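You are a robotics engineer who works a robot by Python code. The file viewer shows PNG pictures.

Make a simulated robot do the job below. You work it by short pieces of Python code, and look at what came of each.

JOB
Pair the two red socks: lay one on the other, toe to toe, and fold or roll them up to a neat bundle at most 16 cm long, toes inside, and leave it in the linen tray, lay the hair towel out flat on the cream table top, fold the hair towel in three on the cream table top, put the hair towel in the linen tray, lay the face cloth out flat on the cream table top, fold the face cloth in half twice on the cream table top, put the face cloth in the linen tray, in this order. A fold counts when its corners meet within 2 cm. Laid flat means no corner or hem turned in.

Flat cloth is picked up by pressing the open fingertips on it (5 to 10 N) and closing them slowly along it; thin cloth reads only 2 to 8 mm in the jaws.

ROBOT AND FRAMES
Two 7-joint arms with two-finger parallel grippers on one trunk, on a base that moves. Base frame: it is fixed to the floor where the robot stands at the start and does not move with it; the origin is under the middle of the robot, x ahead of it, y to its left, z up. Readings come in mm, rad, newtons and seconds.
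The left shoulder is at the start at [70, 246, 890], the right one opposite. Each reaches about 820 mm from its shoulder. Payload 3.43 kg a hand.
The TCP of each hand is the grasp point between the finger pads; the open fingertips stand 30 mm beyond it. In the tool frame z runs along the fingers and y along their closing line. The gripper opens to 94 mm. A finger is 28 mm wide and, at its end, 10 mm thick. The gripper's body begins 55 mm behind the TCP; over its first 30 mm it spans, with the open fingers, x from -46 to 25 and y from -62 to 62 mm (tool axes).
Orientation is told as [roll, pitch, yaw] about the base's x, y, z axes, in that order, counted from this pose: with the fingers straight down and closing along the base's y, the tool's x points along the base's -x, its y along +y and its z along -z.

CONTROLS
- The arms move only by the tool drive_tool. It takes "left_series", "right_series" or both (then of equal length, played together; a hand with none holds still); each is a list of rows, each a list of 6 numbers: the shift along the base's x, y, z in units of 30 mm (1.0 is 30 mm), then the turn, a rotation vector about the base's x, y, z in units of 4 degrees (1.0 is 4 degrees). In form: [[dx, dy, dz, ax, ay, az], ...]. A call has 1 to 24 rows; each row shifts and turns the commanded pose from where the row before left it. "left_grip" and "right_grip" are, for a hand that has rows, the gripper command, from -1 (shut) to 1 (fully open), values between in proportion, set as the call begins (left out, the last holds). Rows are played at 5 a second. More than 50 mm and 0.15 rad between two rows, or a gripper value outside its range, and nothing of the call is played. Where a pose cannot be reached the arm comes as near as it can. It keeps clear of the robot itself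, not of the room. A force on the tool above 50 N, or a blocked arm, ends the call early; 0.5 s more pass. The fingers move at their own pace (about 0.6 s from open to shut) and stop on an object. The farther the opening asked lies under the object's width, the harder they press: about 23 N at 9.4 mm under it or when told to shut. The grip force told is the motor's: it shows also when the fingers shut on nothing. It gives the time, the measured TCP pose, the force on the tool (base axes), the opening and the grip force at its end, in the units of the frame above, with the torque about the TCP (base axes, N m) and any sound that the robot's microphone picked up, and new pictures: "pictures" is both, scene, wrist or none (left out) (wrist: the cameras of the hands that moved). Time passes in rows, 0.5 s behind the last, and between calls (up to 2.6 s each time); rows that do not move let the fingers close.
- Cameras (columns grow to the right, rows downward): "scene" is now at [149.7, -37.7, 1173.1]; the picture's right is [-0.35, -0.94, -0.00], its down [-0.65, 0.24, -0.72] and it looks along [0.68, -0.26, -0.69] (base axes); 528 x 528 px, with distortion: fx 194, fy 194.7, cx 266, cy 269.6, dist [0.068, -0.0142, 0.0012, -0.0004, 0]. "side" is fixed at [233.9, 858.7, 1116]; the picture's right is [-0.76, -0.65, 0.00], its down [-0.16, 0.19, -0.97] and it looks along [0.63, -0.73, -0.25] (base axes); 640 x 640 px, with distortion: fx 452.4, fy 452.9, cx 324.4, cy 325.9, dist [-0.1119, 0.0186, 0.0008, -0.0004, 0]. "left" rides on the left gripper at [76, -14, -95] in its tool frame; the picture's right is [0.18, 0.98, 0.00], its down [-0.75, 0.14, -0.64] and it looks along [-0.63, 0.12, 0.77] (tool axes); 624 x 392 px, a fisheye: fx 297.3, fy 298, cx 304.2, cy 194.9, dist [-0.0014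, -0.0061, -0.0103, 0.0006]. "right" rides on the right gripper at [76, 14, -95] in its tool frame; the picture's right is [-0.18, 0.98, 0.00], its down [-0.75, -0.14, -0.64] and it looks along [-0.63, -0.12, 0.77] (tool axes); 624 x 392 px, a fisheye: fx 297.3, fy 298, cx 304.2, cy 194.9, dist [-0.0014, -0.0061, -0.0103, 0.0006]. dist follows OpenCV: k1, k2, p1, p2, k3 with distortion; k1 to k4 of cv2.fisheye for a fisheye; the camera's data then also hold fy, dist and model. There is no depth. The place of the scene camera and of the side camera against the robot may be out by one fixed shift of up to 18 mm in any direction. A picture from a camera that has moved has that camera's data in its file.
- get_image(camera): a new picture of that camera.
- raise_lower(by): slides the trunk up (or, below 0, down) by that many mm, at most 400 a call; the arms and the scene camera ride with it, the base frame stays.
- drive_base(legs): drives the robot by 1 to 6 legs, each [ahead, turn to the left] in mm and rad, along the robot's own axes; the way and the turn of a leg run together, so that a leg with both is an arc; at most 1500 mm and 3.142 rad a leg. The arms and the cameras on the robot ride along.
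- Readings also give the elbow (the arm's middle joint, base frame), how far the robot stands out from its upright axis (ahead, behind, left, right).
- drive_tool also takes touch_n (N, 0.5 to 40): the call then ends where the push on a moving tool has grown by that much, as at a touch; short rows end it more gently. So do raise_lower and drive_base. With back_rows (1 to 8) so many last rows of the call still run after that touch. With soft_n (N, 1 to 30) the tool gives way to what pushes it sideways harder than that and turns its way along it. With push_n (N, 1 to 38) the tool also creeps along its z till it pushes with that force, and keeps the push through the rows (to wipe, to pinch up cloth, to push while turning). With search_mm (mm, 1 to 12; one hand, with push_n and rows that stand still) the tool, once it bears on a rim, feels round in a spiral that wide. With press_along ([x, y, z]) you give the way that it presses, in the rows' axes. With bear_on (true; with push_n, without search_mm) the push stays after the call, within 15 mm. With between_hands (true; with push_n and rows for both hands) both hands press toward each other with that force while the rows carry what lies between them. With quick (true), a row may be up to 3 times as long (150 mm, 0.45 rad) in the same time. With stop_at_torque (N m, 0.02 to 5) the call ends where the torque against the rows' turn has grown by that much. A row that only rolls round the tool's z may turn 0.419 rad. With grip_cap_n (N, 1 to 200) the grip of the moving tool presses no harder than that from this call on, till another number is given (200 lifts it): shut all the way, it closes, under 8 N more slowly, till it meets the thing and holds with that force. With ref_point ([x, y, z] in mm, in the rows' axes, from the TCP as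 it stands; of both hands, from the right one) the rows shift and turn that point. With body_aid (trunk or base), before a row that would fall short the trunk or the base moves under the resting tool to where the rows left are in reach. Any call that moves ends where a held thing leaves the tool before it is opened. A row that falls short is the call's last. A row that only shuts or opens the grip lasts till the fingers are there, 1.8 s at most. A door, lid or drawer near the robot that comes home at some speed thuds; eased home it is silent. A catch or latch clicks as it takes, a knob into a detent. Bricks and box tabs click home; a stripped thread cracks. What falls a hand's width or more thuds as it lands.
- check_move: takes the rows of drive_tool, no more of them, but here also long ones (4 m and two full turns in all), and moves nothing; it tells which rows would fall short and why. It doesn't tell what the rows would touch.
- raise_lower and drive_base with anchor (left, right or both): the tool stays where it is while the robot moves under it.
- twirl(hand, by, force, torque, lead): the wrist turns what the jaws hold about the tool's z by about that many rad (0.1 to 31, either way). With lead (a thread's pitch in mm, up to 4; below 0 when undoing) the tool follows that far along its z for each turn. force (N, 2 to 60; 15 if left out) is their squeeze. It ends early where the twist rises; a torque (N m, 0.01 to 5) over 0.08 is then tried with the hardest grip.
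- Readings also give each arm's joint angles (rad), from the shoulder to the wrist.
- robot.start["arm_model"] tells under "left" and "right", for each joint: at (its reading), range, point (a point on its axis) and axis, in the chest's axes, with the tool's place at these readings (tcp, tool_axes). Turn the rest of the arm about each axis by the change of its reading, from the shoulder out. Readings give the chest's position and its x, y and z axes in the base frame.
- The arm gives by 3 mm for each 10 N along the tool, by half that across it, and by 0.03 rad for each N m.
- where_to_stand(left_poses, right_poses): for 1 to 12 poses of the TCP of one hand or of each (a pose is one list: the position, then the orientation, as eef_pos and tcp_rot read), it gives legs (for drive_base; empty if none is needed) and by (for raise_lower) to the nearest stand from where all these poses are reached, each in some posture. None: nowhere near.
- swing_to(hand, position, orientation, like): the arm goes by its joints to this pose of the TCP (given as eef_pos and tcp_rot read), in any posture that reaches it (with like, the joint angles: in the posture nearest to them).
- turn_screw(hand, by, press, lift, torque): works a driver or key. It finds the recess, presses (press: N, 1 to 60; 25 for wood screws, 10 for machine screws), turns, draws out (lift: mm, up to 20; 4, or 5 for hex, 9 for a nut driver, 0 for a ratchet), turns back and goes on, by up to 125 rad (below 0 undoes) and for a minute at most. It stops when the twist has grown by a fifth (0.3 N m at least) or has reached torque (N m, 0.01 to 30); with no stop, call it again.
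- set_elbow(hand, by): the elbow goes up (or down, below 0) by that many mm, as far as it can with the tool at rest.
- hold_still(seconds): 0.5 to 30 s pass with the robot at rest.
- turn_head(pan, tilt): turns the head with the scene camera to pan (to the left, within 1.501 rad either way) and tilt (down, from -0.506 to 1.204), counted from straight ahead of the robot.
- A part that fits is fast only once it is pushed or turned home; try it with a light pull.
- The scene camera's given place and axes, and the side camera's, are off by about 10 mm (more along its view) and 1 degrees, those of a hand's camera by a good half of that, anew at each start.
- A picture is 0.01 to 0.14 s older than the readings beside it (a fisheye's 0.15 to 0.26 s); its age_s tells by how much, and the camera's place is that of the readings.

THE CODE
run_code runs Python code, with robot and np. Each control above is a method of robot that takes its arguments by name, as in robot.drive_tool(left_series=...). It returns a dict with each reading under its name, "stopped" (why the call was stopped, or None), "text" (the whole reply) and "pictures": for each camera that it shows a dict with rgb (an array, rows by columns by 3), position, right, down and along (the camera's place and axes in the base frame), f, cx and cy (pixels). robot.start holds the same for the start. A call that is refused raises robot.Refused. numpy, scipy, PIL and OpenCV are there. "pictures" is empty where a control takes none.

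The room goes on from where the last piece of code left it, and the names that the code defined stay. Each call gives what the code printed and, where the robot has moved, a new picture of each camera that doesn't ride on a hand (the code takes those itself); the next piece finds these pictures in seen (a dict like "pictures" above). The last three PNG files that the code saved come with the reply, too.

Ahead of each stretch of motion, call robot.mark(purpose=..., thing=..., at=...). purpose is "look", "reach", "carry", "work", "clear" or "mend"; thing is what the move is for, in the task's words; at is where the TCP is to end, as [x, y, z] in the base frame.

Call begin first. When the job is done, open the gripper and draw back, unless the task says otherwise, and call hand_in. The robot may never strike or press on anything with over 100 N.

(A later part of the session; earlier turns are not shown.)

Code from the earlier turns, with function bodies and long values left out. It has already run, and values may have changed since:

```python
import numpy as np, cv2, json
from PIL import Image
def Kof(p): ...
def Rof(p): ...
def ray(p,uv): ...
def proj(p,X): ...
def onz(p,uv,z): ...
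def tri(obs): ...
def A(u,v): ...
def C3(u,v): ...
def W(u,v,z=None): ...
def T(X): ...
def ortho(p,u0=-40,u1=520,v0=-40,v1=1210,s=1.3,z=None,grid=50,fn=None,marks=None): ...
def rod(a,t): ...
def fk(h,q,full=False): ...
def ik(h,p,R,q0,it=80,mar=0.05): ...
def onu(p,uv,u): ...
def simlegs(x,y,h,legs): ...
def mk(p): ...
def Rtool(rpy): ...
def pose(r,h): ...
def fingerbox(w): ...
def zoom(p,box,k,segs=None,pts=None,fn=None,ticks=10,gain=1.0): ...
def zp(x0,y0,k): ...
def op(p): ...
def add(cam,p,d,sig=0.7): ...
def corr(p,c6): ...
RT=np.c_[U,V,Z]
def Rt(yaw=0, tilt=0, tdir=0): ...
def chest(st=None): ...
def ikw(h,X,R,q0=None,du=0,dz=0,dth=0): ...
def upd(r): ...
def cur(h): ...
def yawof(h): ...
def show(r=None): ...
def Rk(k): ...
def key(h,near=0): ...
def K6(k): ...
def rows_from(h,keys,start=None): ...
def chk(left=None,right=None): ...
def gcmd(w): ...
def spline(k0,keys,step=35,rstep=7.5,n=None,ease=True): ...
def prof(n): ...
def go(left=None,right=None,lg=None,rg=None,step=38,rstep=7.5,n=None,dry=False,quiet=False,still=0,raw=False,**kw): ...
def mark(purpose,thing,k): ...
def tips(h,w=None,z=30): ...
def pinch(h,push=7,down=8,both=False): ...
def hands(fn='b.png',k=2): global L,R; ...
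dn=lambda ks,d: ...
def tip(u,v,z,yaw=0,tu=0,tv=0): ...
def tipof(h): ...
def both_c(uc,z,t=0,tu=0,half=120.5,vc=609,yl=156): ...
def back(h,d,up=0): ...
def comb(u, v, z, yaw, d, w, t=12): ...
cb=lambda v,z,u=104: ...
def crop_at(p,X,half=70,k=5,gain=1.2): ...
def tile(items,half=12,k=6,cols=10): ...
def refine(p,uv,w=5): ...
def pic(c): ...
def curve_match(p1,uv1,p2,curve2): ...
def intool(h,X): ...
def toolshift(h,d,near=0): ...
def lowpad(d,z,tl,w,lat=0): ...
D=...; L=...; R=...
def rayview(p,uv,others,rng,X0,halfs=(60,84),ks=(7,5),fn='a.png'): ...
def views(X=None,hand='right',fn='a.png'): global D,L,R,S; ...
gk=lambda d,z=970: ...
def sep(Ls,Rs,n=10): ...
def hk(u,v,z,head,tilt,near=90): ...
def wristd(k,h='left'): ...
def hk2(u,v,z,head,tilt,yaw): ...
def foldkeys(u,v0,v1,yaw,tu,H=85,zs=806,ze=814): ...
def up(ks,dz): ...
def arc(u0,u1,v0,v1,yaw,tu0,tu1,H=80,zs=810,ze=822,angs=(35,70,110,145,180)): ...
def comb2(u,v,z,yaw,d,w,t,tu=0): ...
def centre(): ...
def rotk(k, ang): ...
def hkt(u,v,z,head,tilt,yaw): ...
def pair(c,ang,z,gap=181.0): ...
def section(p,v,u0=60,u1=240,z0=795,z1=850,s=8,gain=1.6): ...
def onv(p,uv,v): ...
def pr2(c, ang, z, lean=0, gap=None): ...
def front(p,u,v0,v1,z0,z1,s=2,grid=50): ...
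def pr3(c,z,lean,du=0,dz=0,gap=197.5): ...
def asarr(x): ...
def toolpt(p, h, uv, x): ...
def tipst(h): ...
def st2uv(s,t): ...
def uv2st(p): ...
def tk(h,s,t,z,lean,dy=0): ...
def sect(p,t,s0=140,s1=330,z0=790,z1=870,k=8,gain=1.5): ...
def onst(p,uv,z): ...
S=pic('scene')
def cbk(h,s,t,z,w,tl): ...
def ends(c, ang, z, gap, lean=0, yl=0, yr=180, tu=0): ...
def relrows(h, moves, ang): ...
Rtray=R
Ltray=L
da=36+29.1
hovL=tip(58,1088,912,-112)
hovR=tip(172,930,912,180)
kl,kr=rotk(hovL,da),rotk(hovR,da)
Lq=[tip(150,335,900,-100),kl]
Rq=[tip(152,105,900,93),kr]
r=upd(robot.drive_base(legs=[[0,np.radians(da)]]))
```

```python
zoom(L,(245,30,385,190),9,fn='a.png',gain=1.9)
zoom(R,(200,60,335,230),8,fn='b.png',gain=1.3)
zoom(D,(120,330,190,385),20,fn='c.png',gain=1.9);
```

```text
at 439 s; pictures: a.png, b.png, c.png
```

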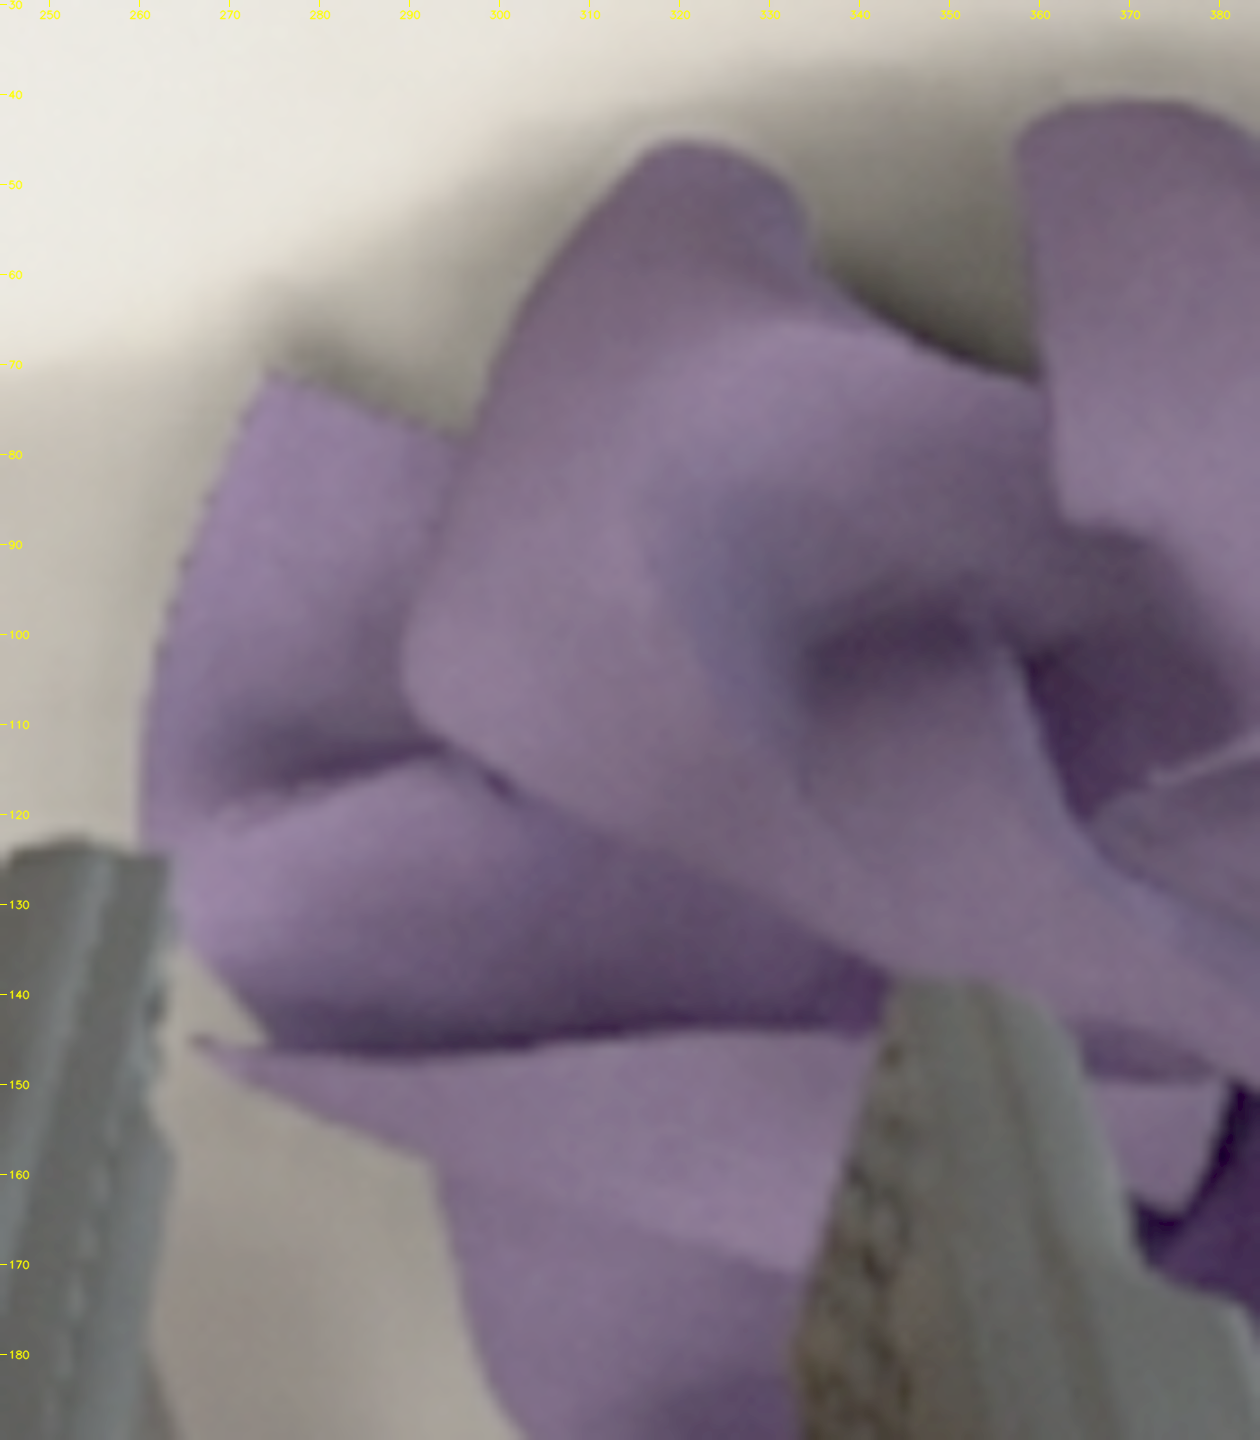

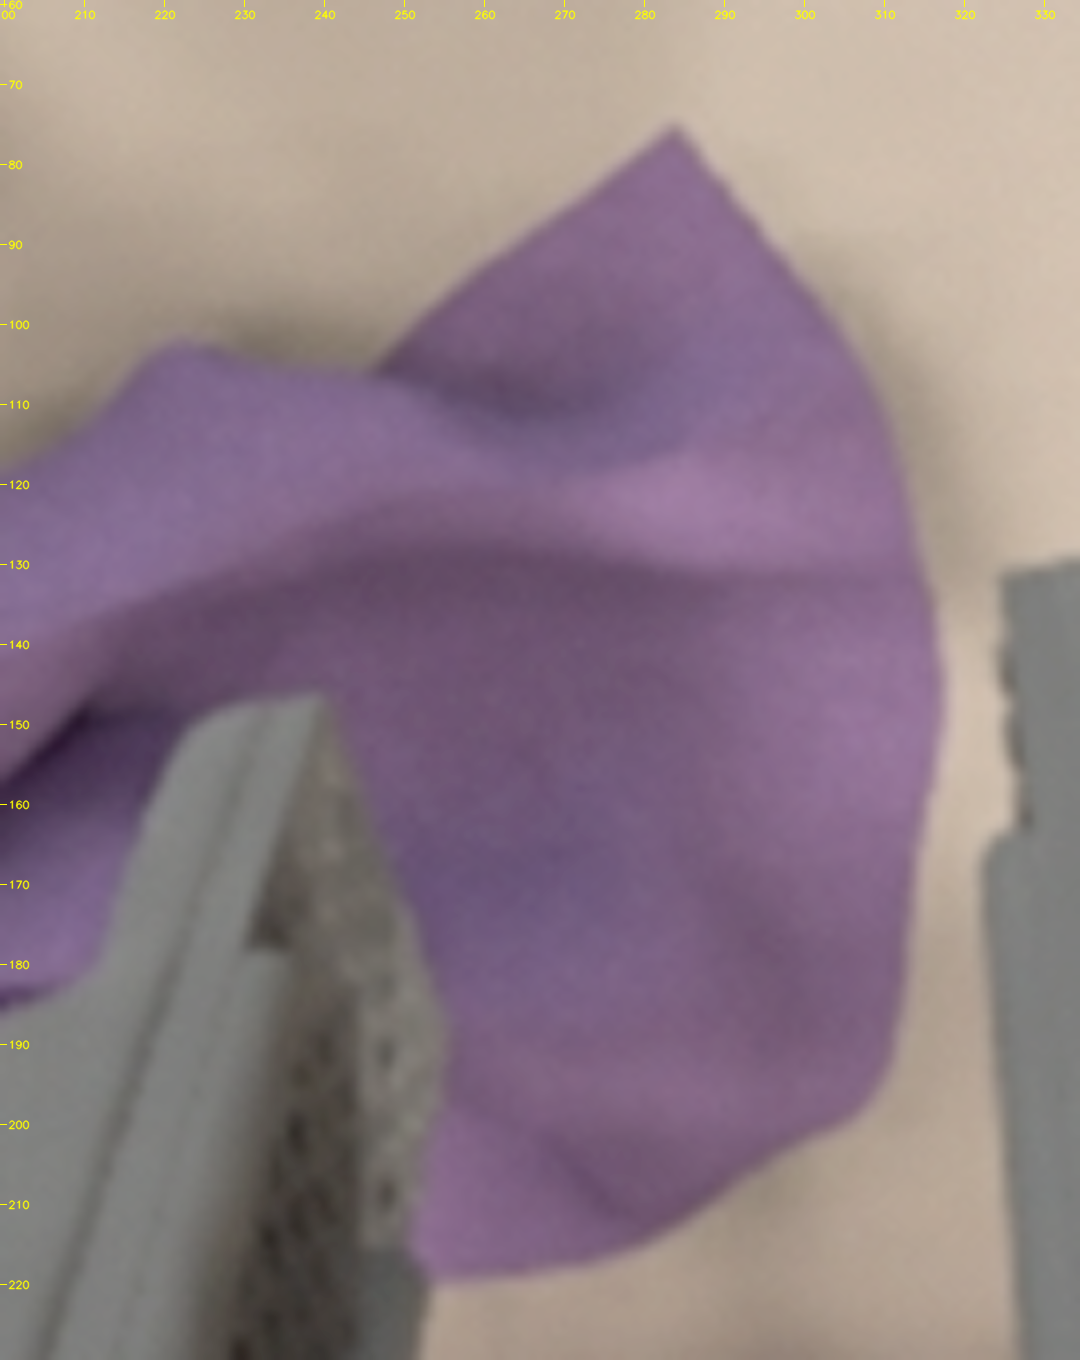

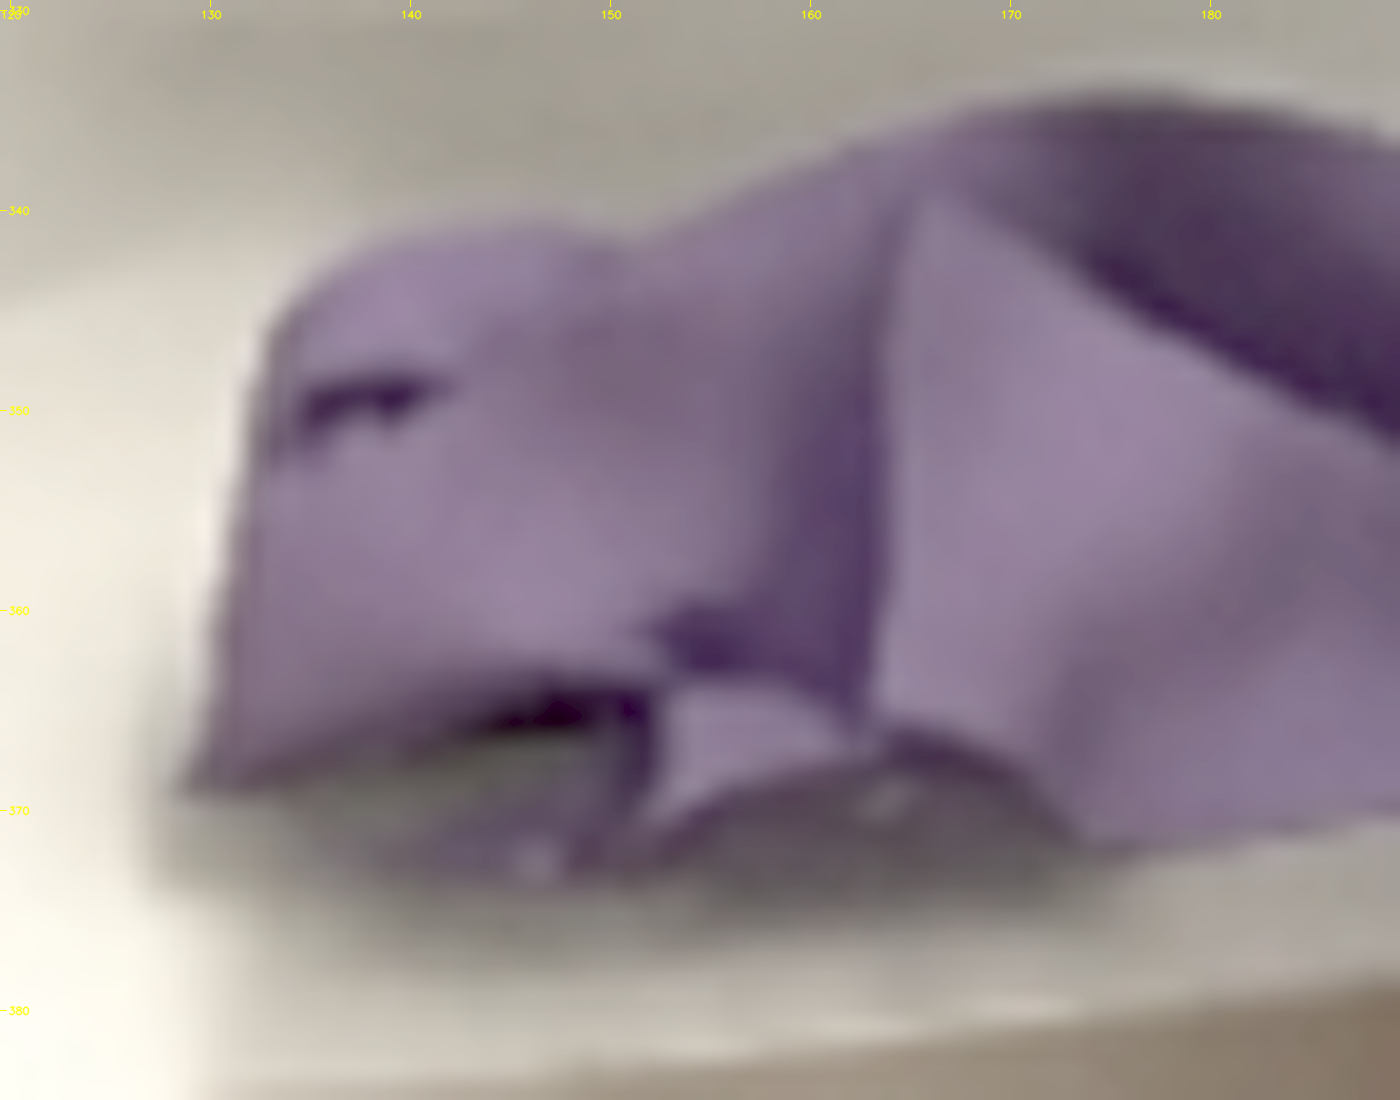

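```python
def avg(cam,n=8):
    ps_=[pic(cam) for _ in range(n)];p=dict(ps_[0]);p['rgb']=np.mean([q_['rgb'].astype(float) for q_ in ps_],0);return p
def zz_(p,box,k,lo=None,hi=None):
    a_=p['rgb'][box[1]:box[3],box[0]:box[2]].astype(float)
    lo=np.percentile(a_,1) if lo is None else lo;hi=np.percentile(a_,70) if hi is None else hi
    a_=np.clip((a_-lo)/(hi-lo),0,1)**0.8*255
    return cv2.resize(a_.astype(np.float32),None,fx=k,fy=k,interpolation=cv2.INTER_LANCZOS4).clip(0,255).astype(np.uint8)
La_=avg('left',6);Da_=avg('side',6);Sa_=avg('scene',6)
Image.fromarray(zz_(La_,(255,105,350,175),16,20,130)).save('a.png')
Image.fromarray(zz_(Da_,(135,332,185,382),24,15,150)).save('b.png')
Image.fromarray(zz_(Sa_,(215,255,280,302),24,40,170)).save('c.png')
for nm,ob in dict(spike=[(L,(265,145)),(D,(163.3,366.3))],B=[(L,(274,70.5)),(S,(219.3,277))],B2=[(L,(274,70.5)),(D,(137,372.5))],A=[(L,(434,194)),(R,(283.7,75))],apex=[(D,(165.3,339)),(S,(242.5,269))],nose=[(L,(289.5,104)),(D,(150,364))],foot=[(L,(320,45)),(D,(129,368.5))]).items():
    X_,e_=tri(ob);print(nm,T(X_).round(0),np.round(e_,1))
```

```text
spike [  22. 1045.  820.] [1.1 0.6]
B [  41. 1107.  807.] [3.3 0.7]
B2 [  44. 1100.  804.] [6.  2.7]
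A [187. 937. 800.] [0.1 0.1]
apex [ 109. 1039.  850.] [0.5 0.2]
nose [  51. 1074.  816.] [4.7 2.1]
foot [  85. 1116.  801.] [2.9 1.3]
at 439 s; pictures: a.png, b.png, c.png
```

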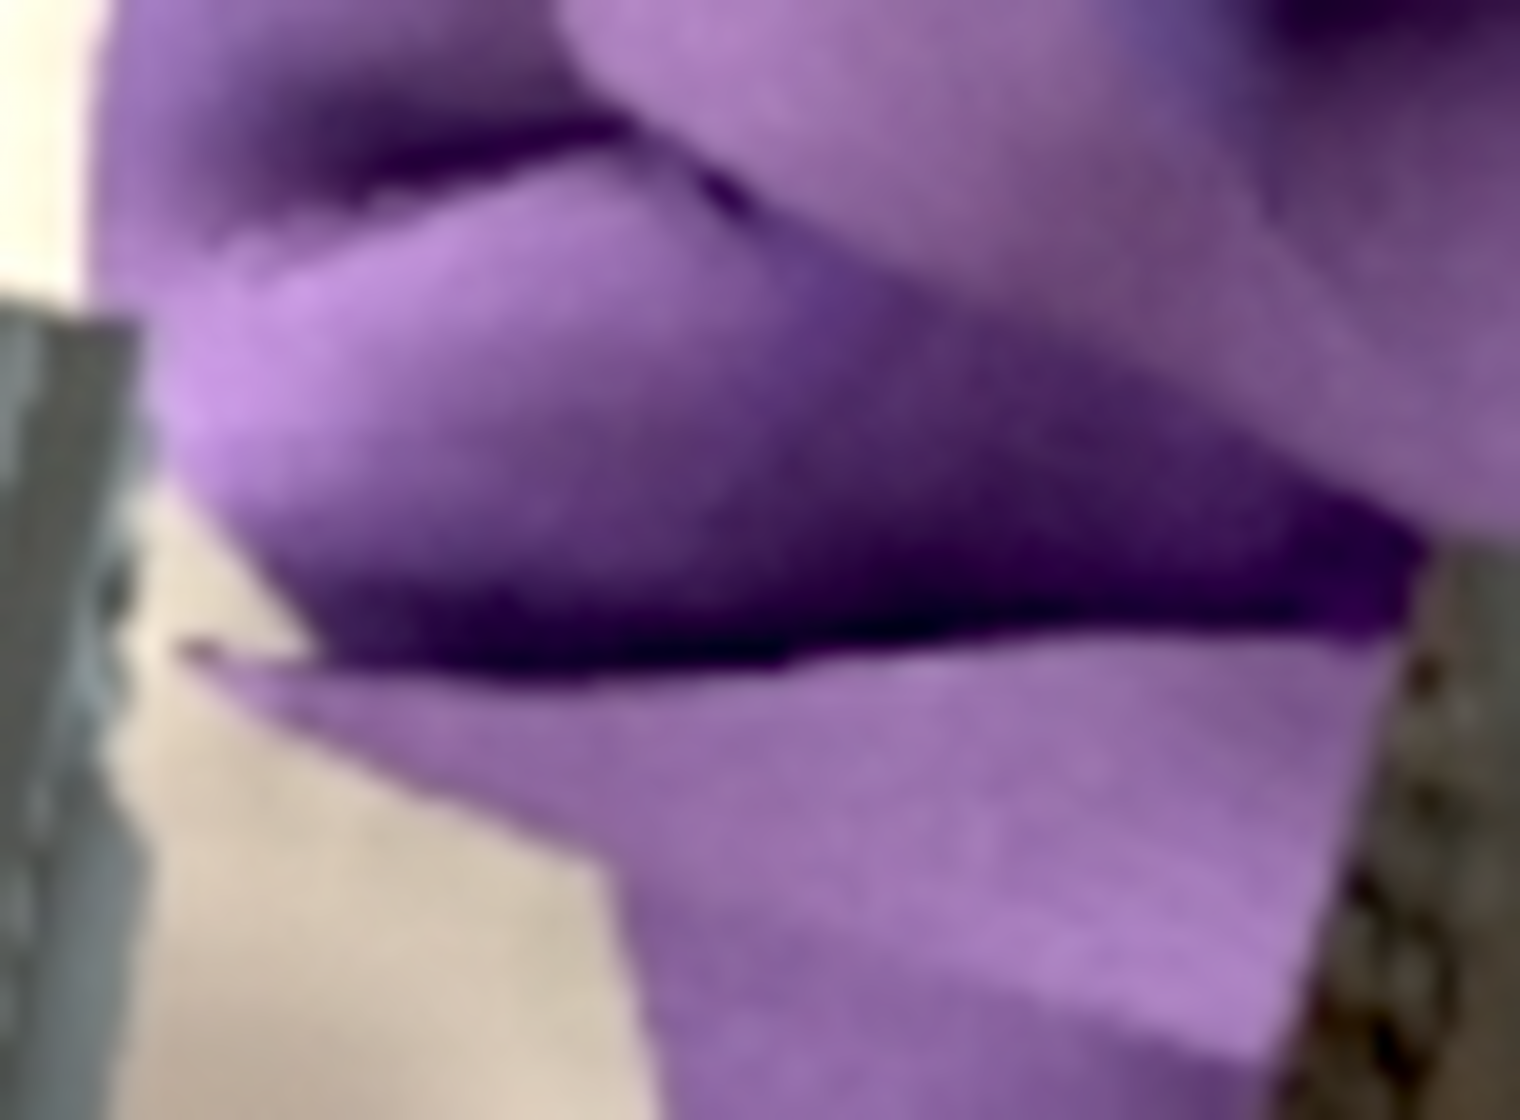

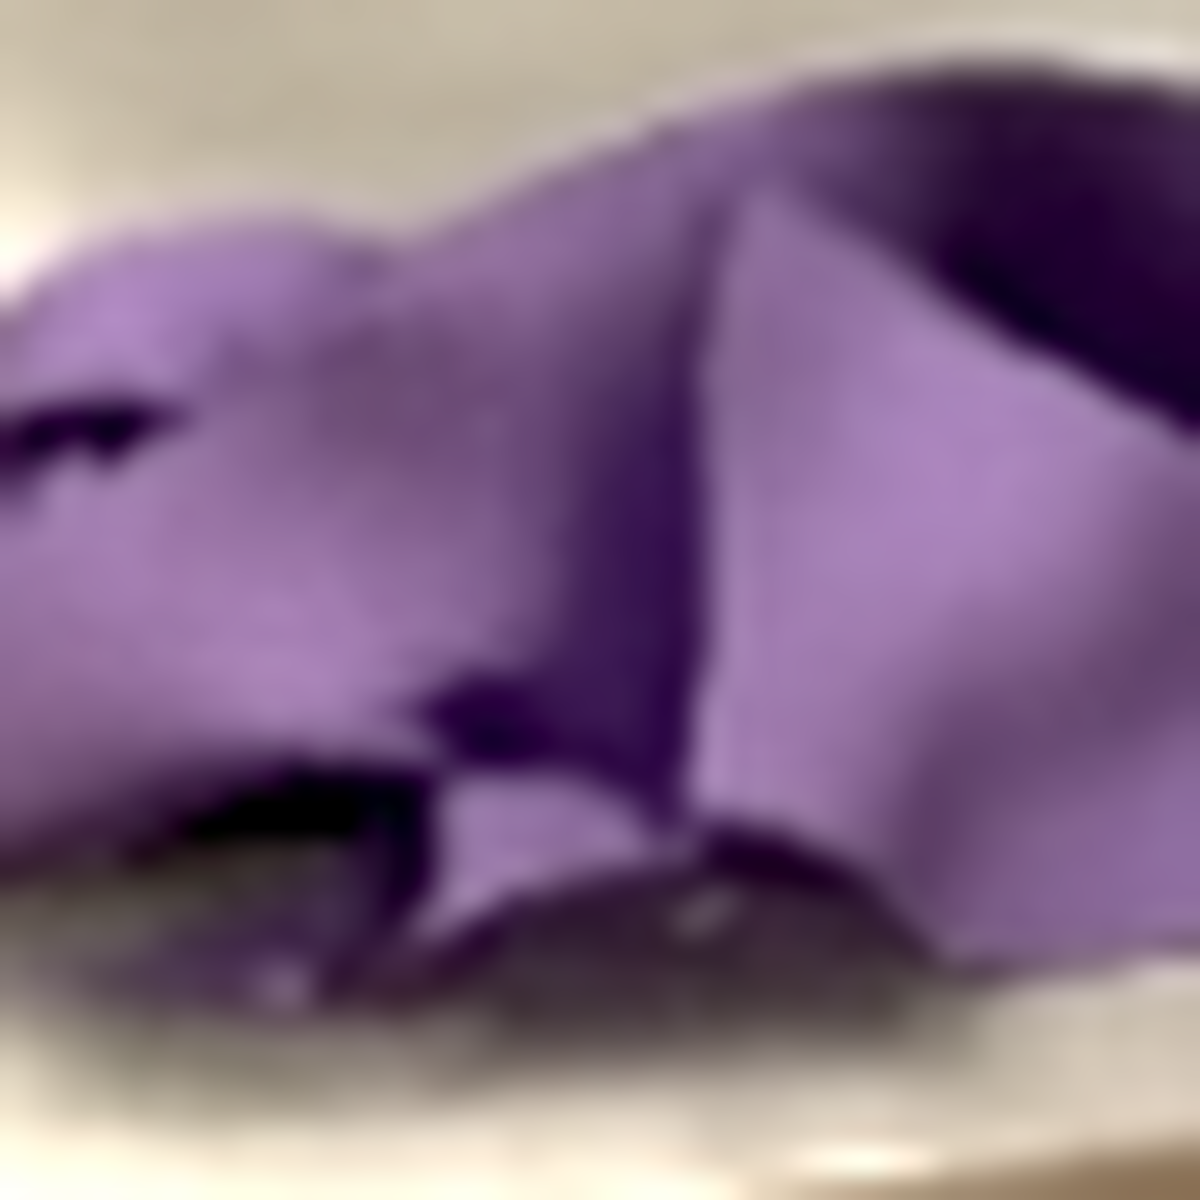

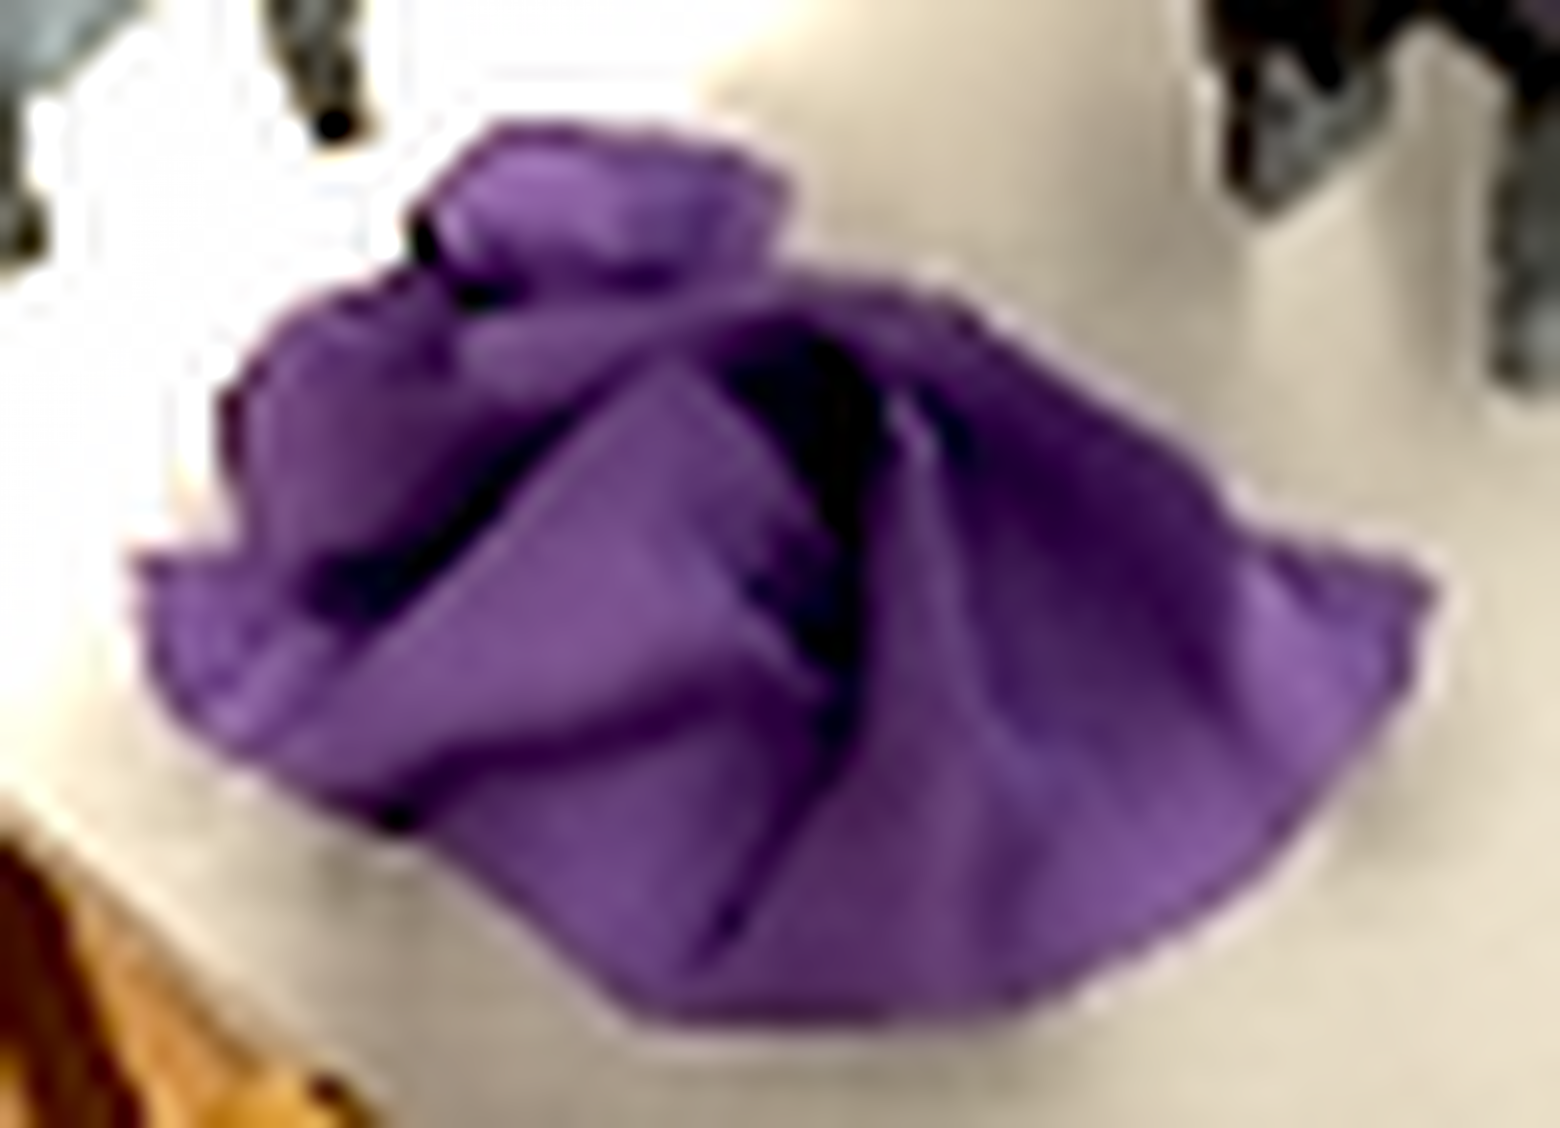

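```python
kA=tip(157,941.5,826,255)
Rq=[tip(166,934,885,218),kA]
r=go(right=Rq,dry=True)
chk(right=Rq+[tip(157,941.5,801,255),tip(140,900,860,235),tip(100,820,900,190)])
if 'every row' in r['text']:
    mark('reach','face cloth',tip(157,941.5,802,255))
    r=go(right=Rq,rg=44)
    views(X=W(150,950,820));hands('b.png')
    Image.fromarray(np.hstack([ortho(L,90,220,890,1020,5,801,10),ortho(R,90,220,890,1020,5,801,10)])).save('c.png')
```

```text
13 rows: every row is in reach
every row is in reach
L uvz [  60.2 1087.   942.8] yaw,tilt,dir [-112.1    0.2  -98. ] w 39.6 gf 0.0 F [-0.3, -0.5, 0.7] q [ 1.45  0.7   1.52  1.44 -1.12 -1.72 -1.31] elb [-271. 1101. 1182.]
R uvz [157.6 940.1 855.9] yaw,tilt,dir [-105.1    0.2    3.3] w 43.9 gf 0.1 F [0.1, -0.5, -0.1] q [ 1.43 -0.04  1.22  0.88  1.26  1.44 -0.16] elb [ 124.  625. 1162.]
stopped: None clock 442.3
right joints allow a turn about the tool's z of: [3.316, -2.793]
at 442 s; pictures: scene, side, a.png, b.png, c.png
```

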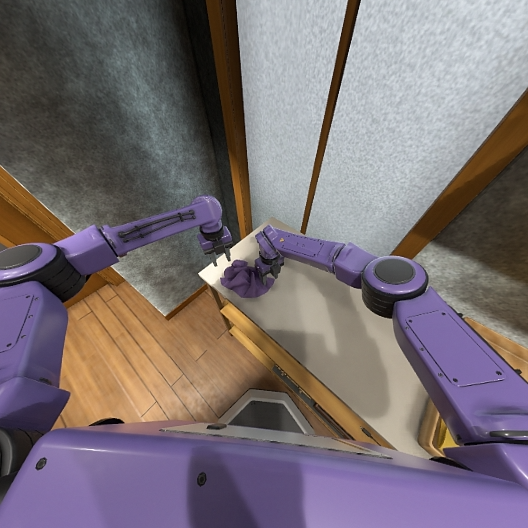

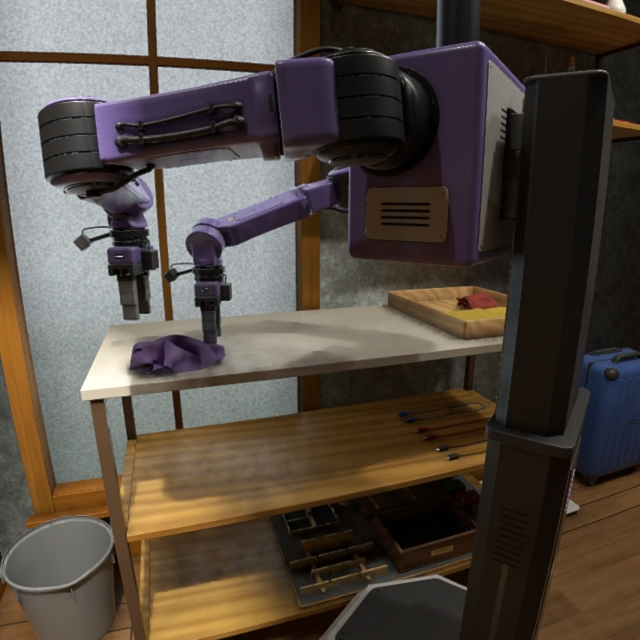

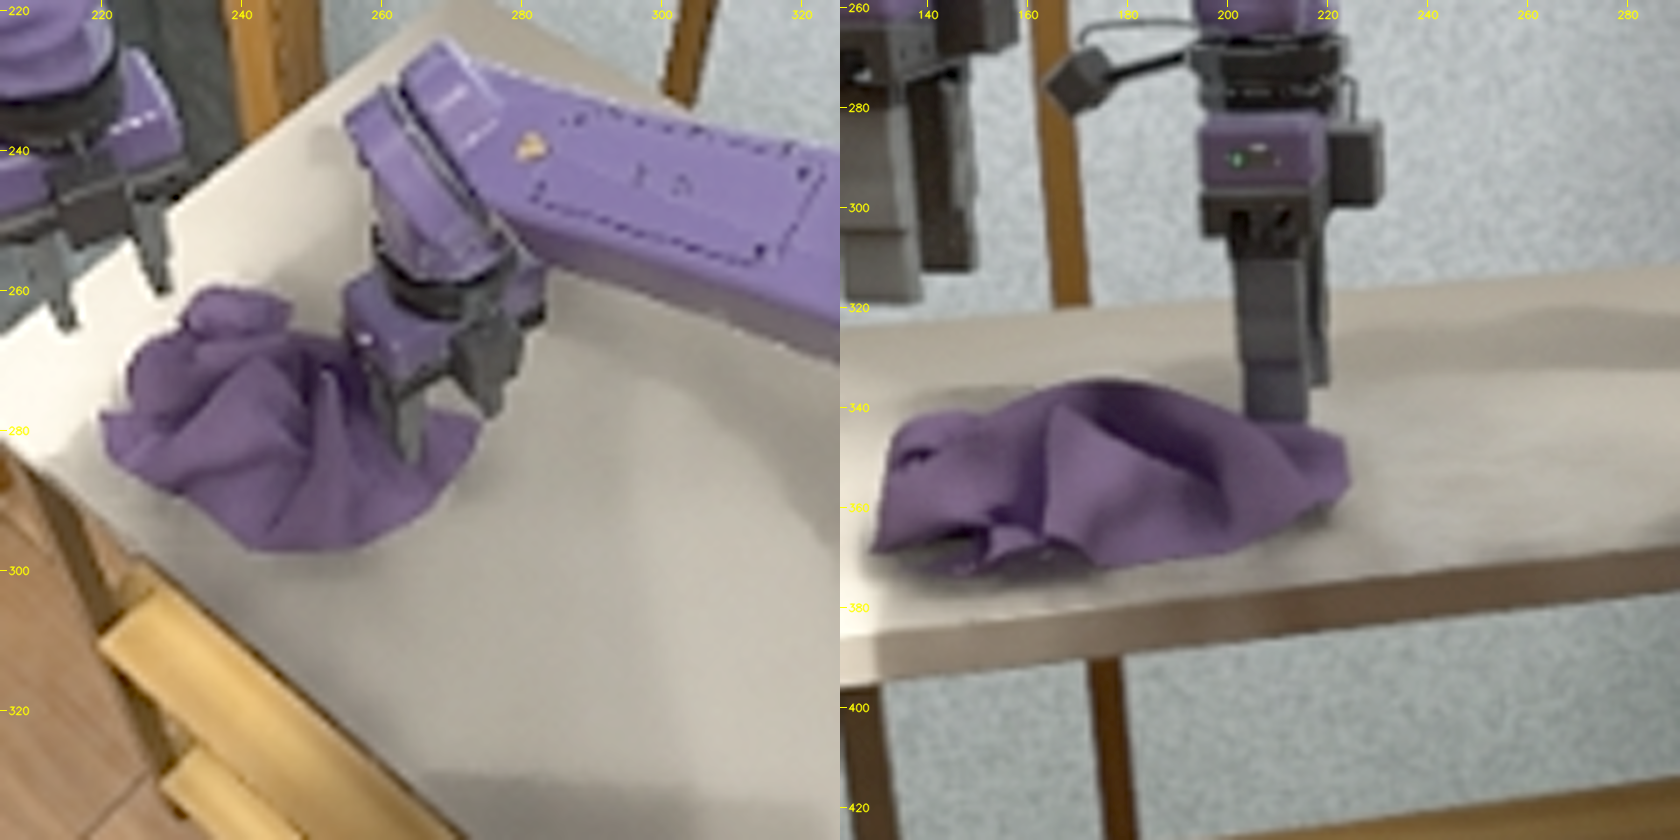

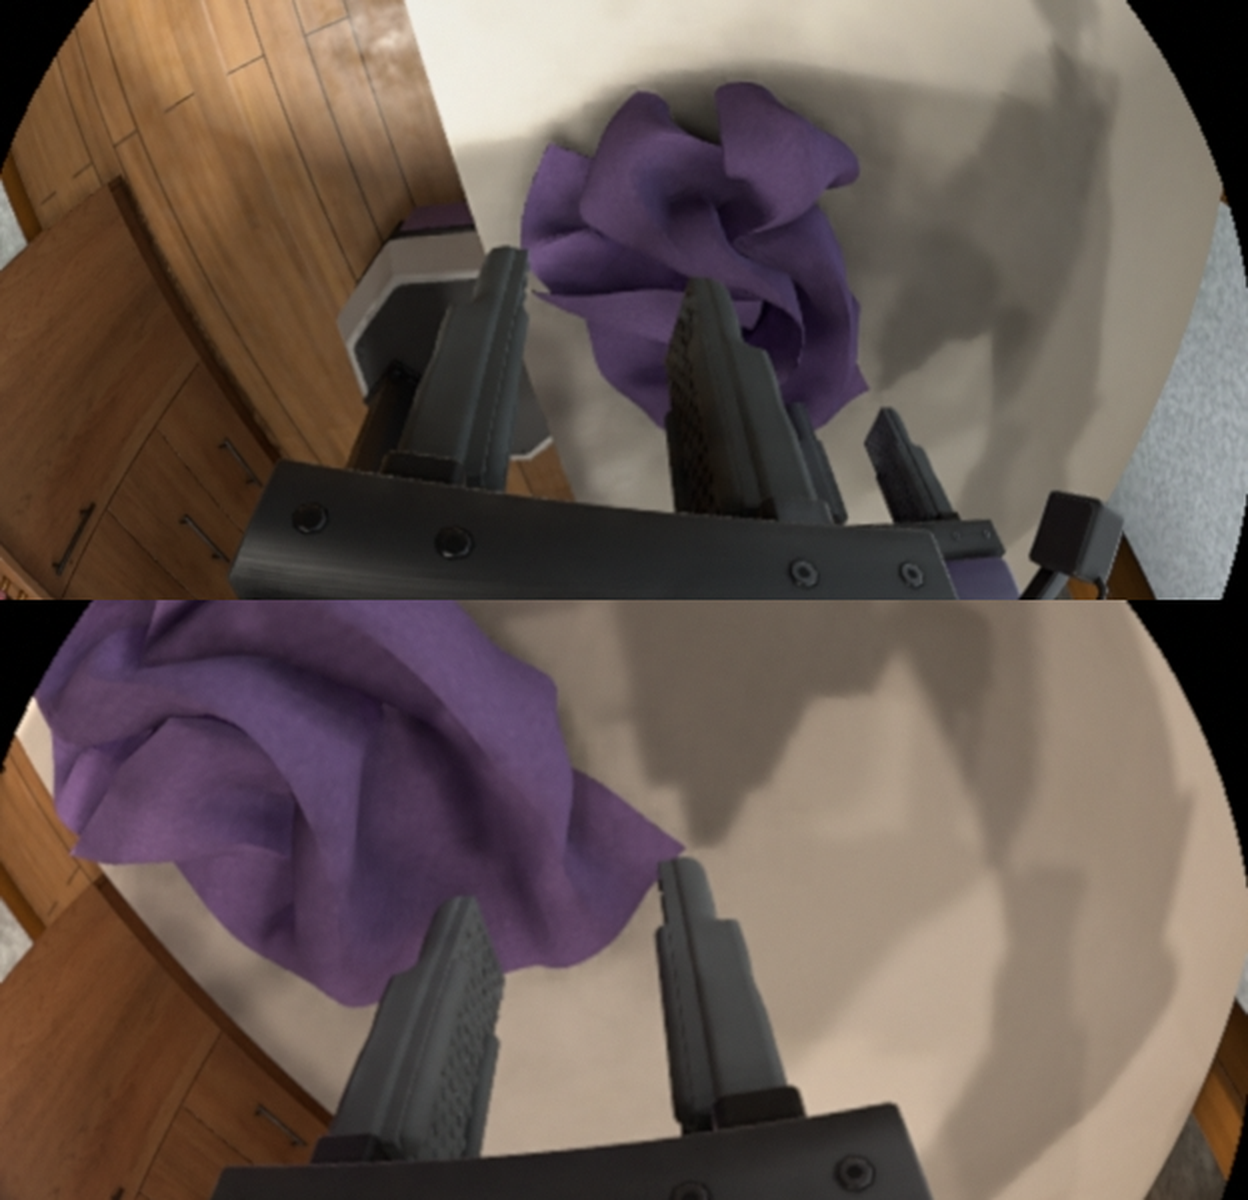

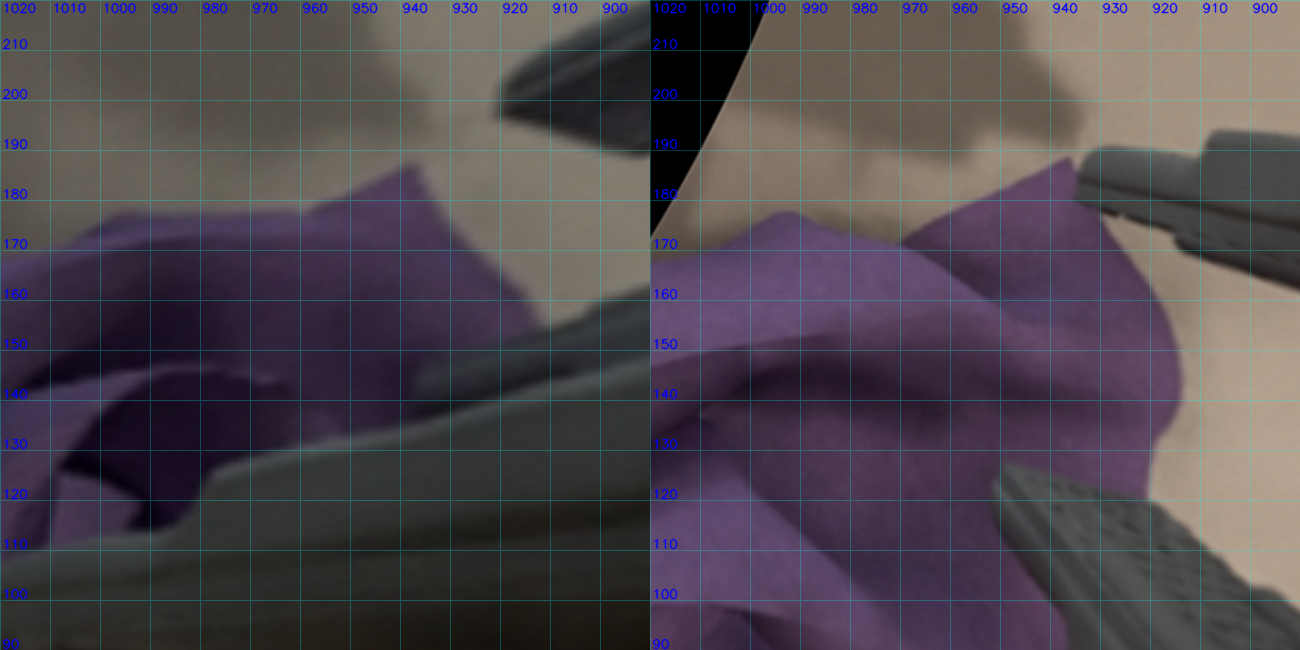

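```python
Ra_=avg('right',6)
Image.fromarray(zz_(Ra_,(10,20,160,160),10,25,150)).save('a.png')
```

```text
at 442 s; pictures: a.png
```

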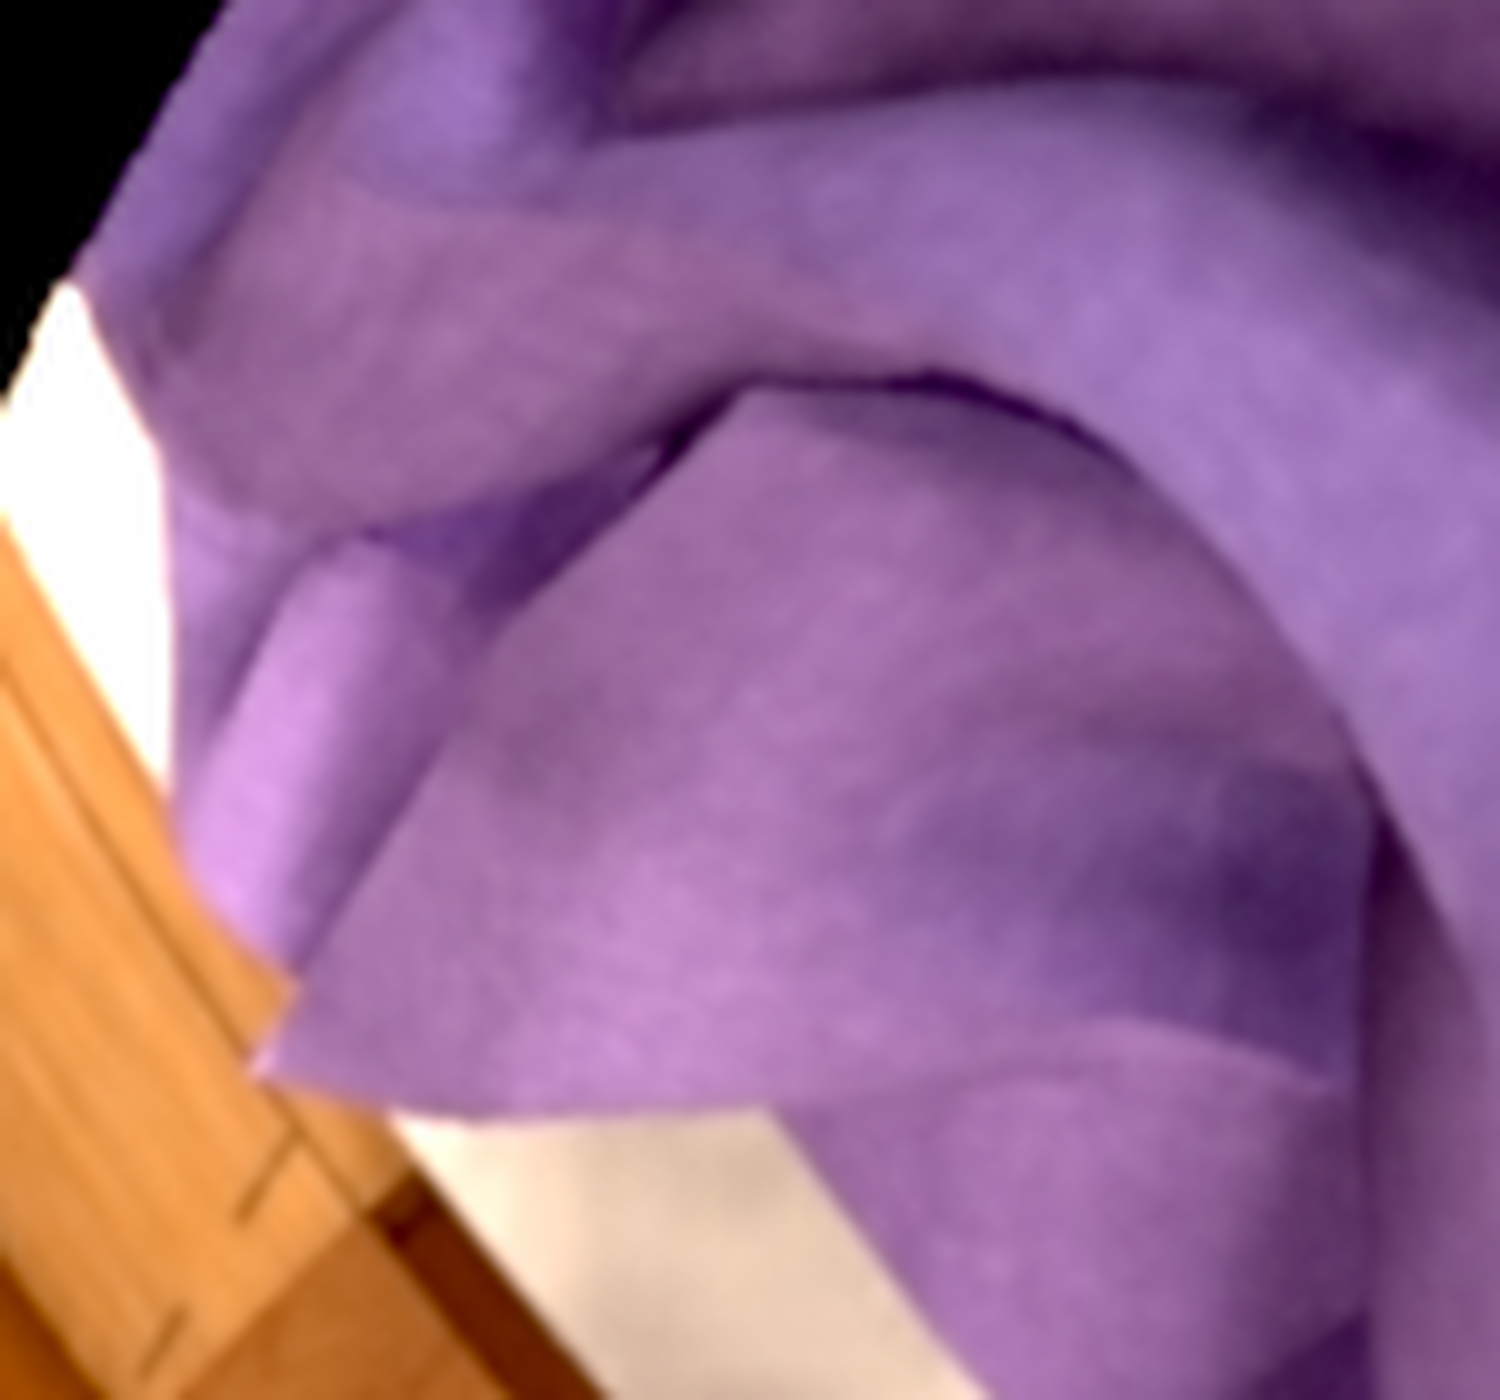

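```python
for nm,ob in dict(C=[(L,(265,145)),(R,(35.5,127.3))],C2=[(D,(163.3,366.3)),(R,(35.5,127.3))],apex=[(R,(84.5,59)),(D,(165.3,339))]).items():
    X_,e_=tri(ob);print(nm,T(X_).round(1),np.round(e_,1))
def along(k,d):
    k=np.array(k,float);zt=RT.T@Rk(k)[:,2];o=k.copy();o[:3]+=d*zt;return o
gC=tip(40,1029,816,0,0,-45)
Lq=[tip(50,1085,895,-55,0,-20),along(gC,-55)];Rq=[tip(157,941.5,817,255),tip(157,941.5,809,255)]
r=go(left=Lq,right=Rq,dry=True)
chk(Lq+[gC,tip(45,1020,880,0,0,-40)],Rq+[tip(157,941.5,801,255),tip(140,900,880,230)])
```

```text
C [  20.7 1043.5  817.9] [1.4 1.9]
C2 [  22.3 1043.3  820.3] [0.6 1.4]
apex [ 115.5 1037.9  847.5] [1.5 0.4]
19 rows: every row is in reach
every row is in reach
at 442 s; pictures: scene, side
```

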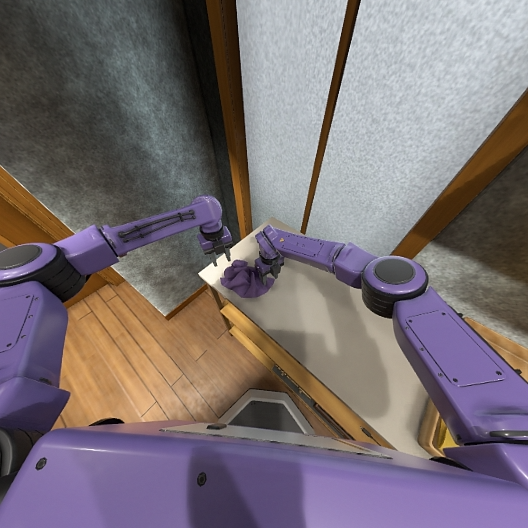

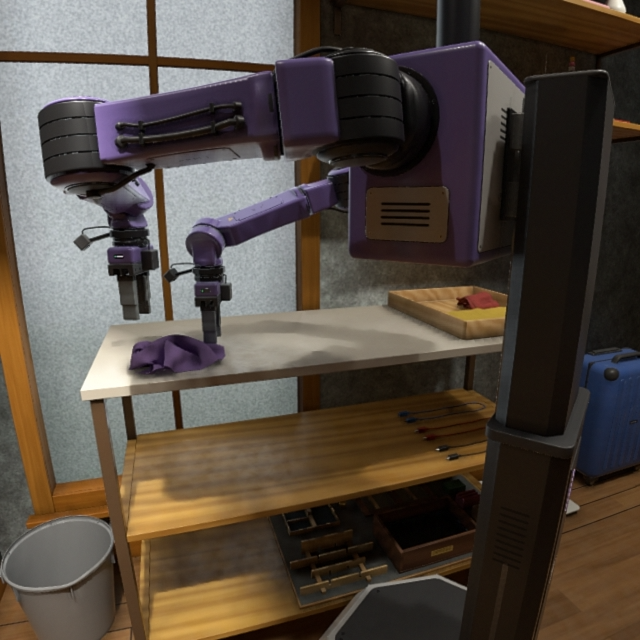

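```python
mark('reach','face cloth',gC)
r=go(left=Lq,right=Rq,lg=22,quiet=True)
r=pinch('right',push=7,down=6)
views(X=W(90,1000,820));hands('b.png')
zoom(L,(200,40,420,200),7,fn='c.png',gain=1.6);
```

```text
touch [array([156.3, 942. , 831.3])] [[-0.4, 0.6, 1.1]] True
L uvz [  41.3 1088.8  876.3] yaw,tilt,dir [ -0.2  44.9 -90.1] w 21.5 gf 0.1 F [0.2, -1.1, -0.1] q [ 1.3   0.51  1.37  0.72 -0.16 -1.9   0.05] elb [-232. 1074. 1136.]
R uvz [156.  942.8 831.5] yaw,tilt,dir [-104.8    0.2 -118.8] w 6.5 gf 7.9 F [-0.3, -1.2, 7.2] q [ 1.37 -0.09  1.21  0.78  1.27  1.41 -0.2 ] elb [ 112.  633. 1144.]
stopped: None clock 454.6
right joints allow a turn about the tool's z of: [3.316, -2.793]
at 455 s; pictures: scene, side, a.png, b.png, c.png
```

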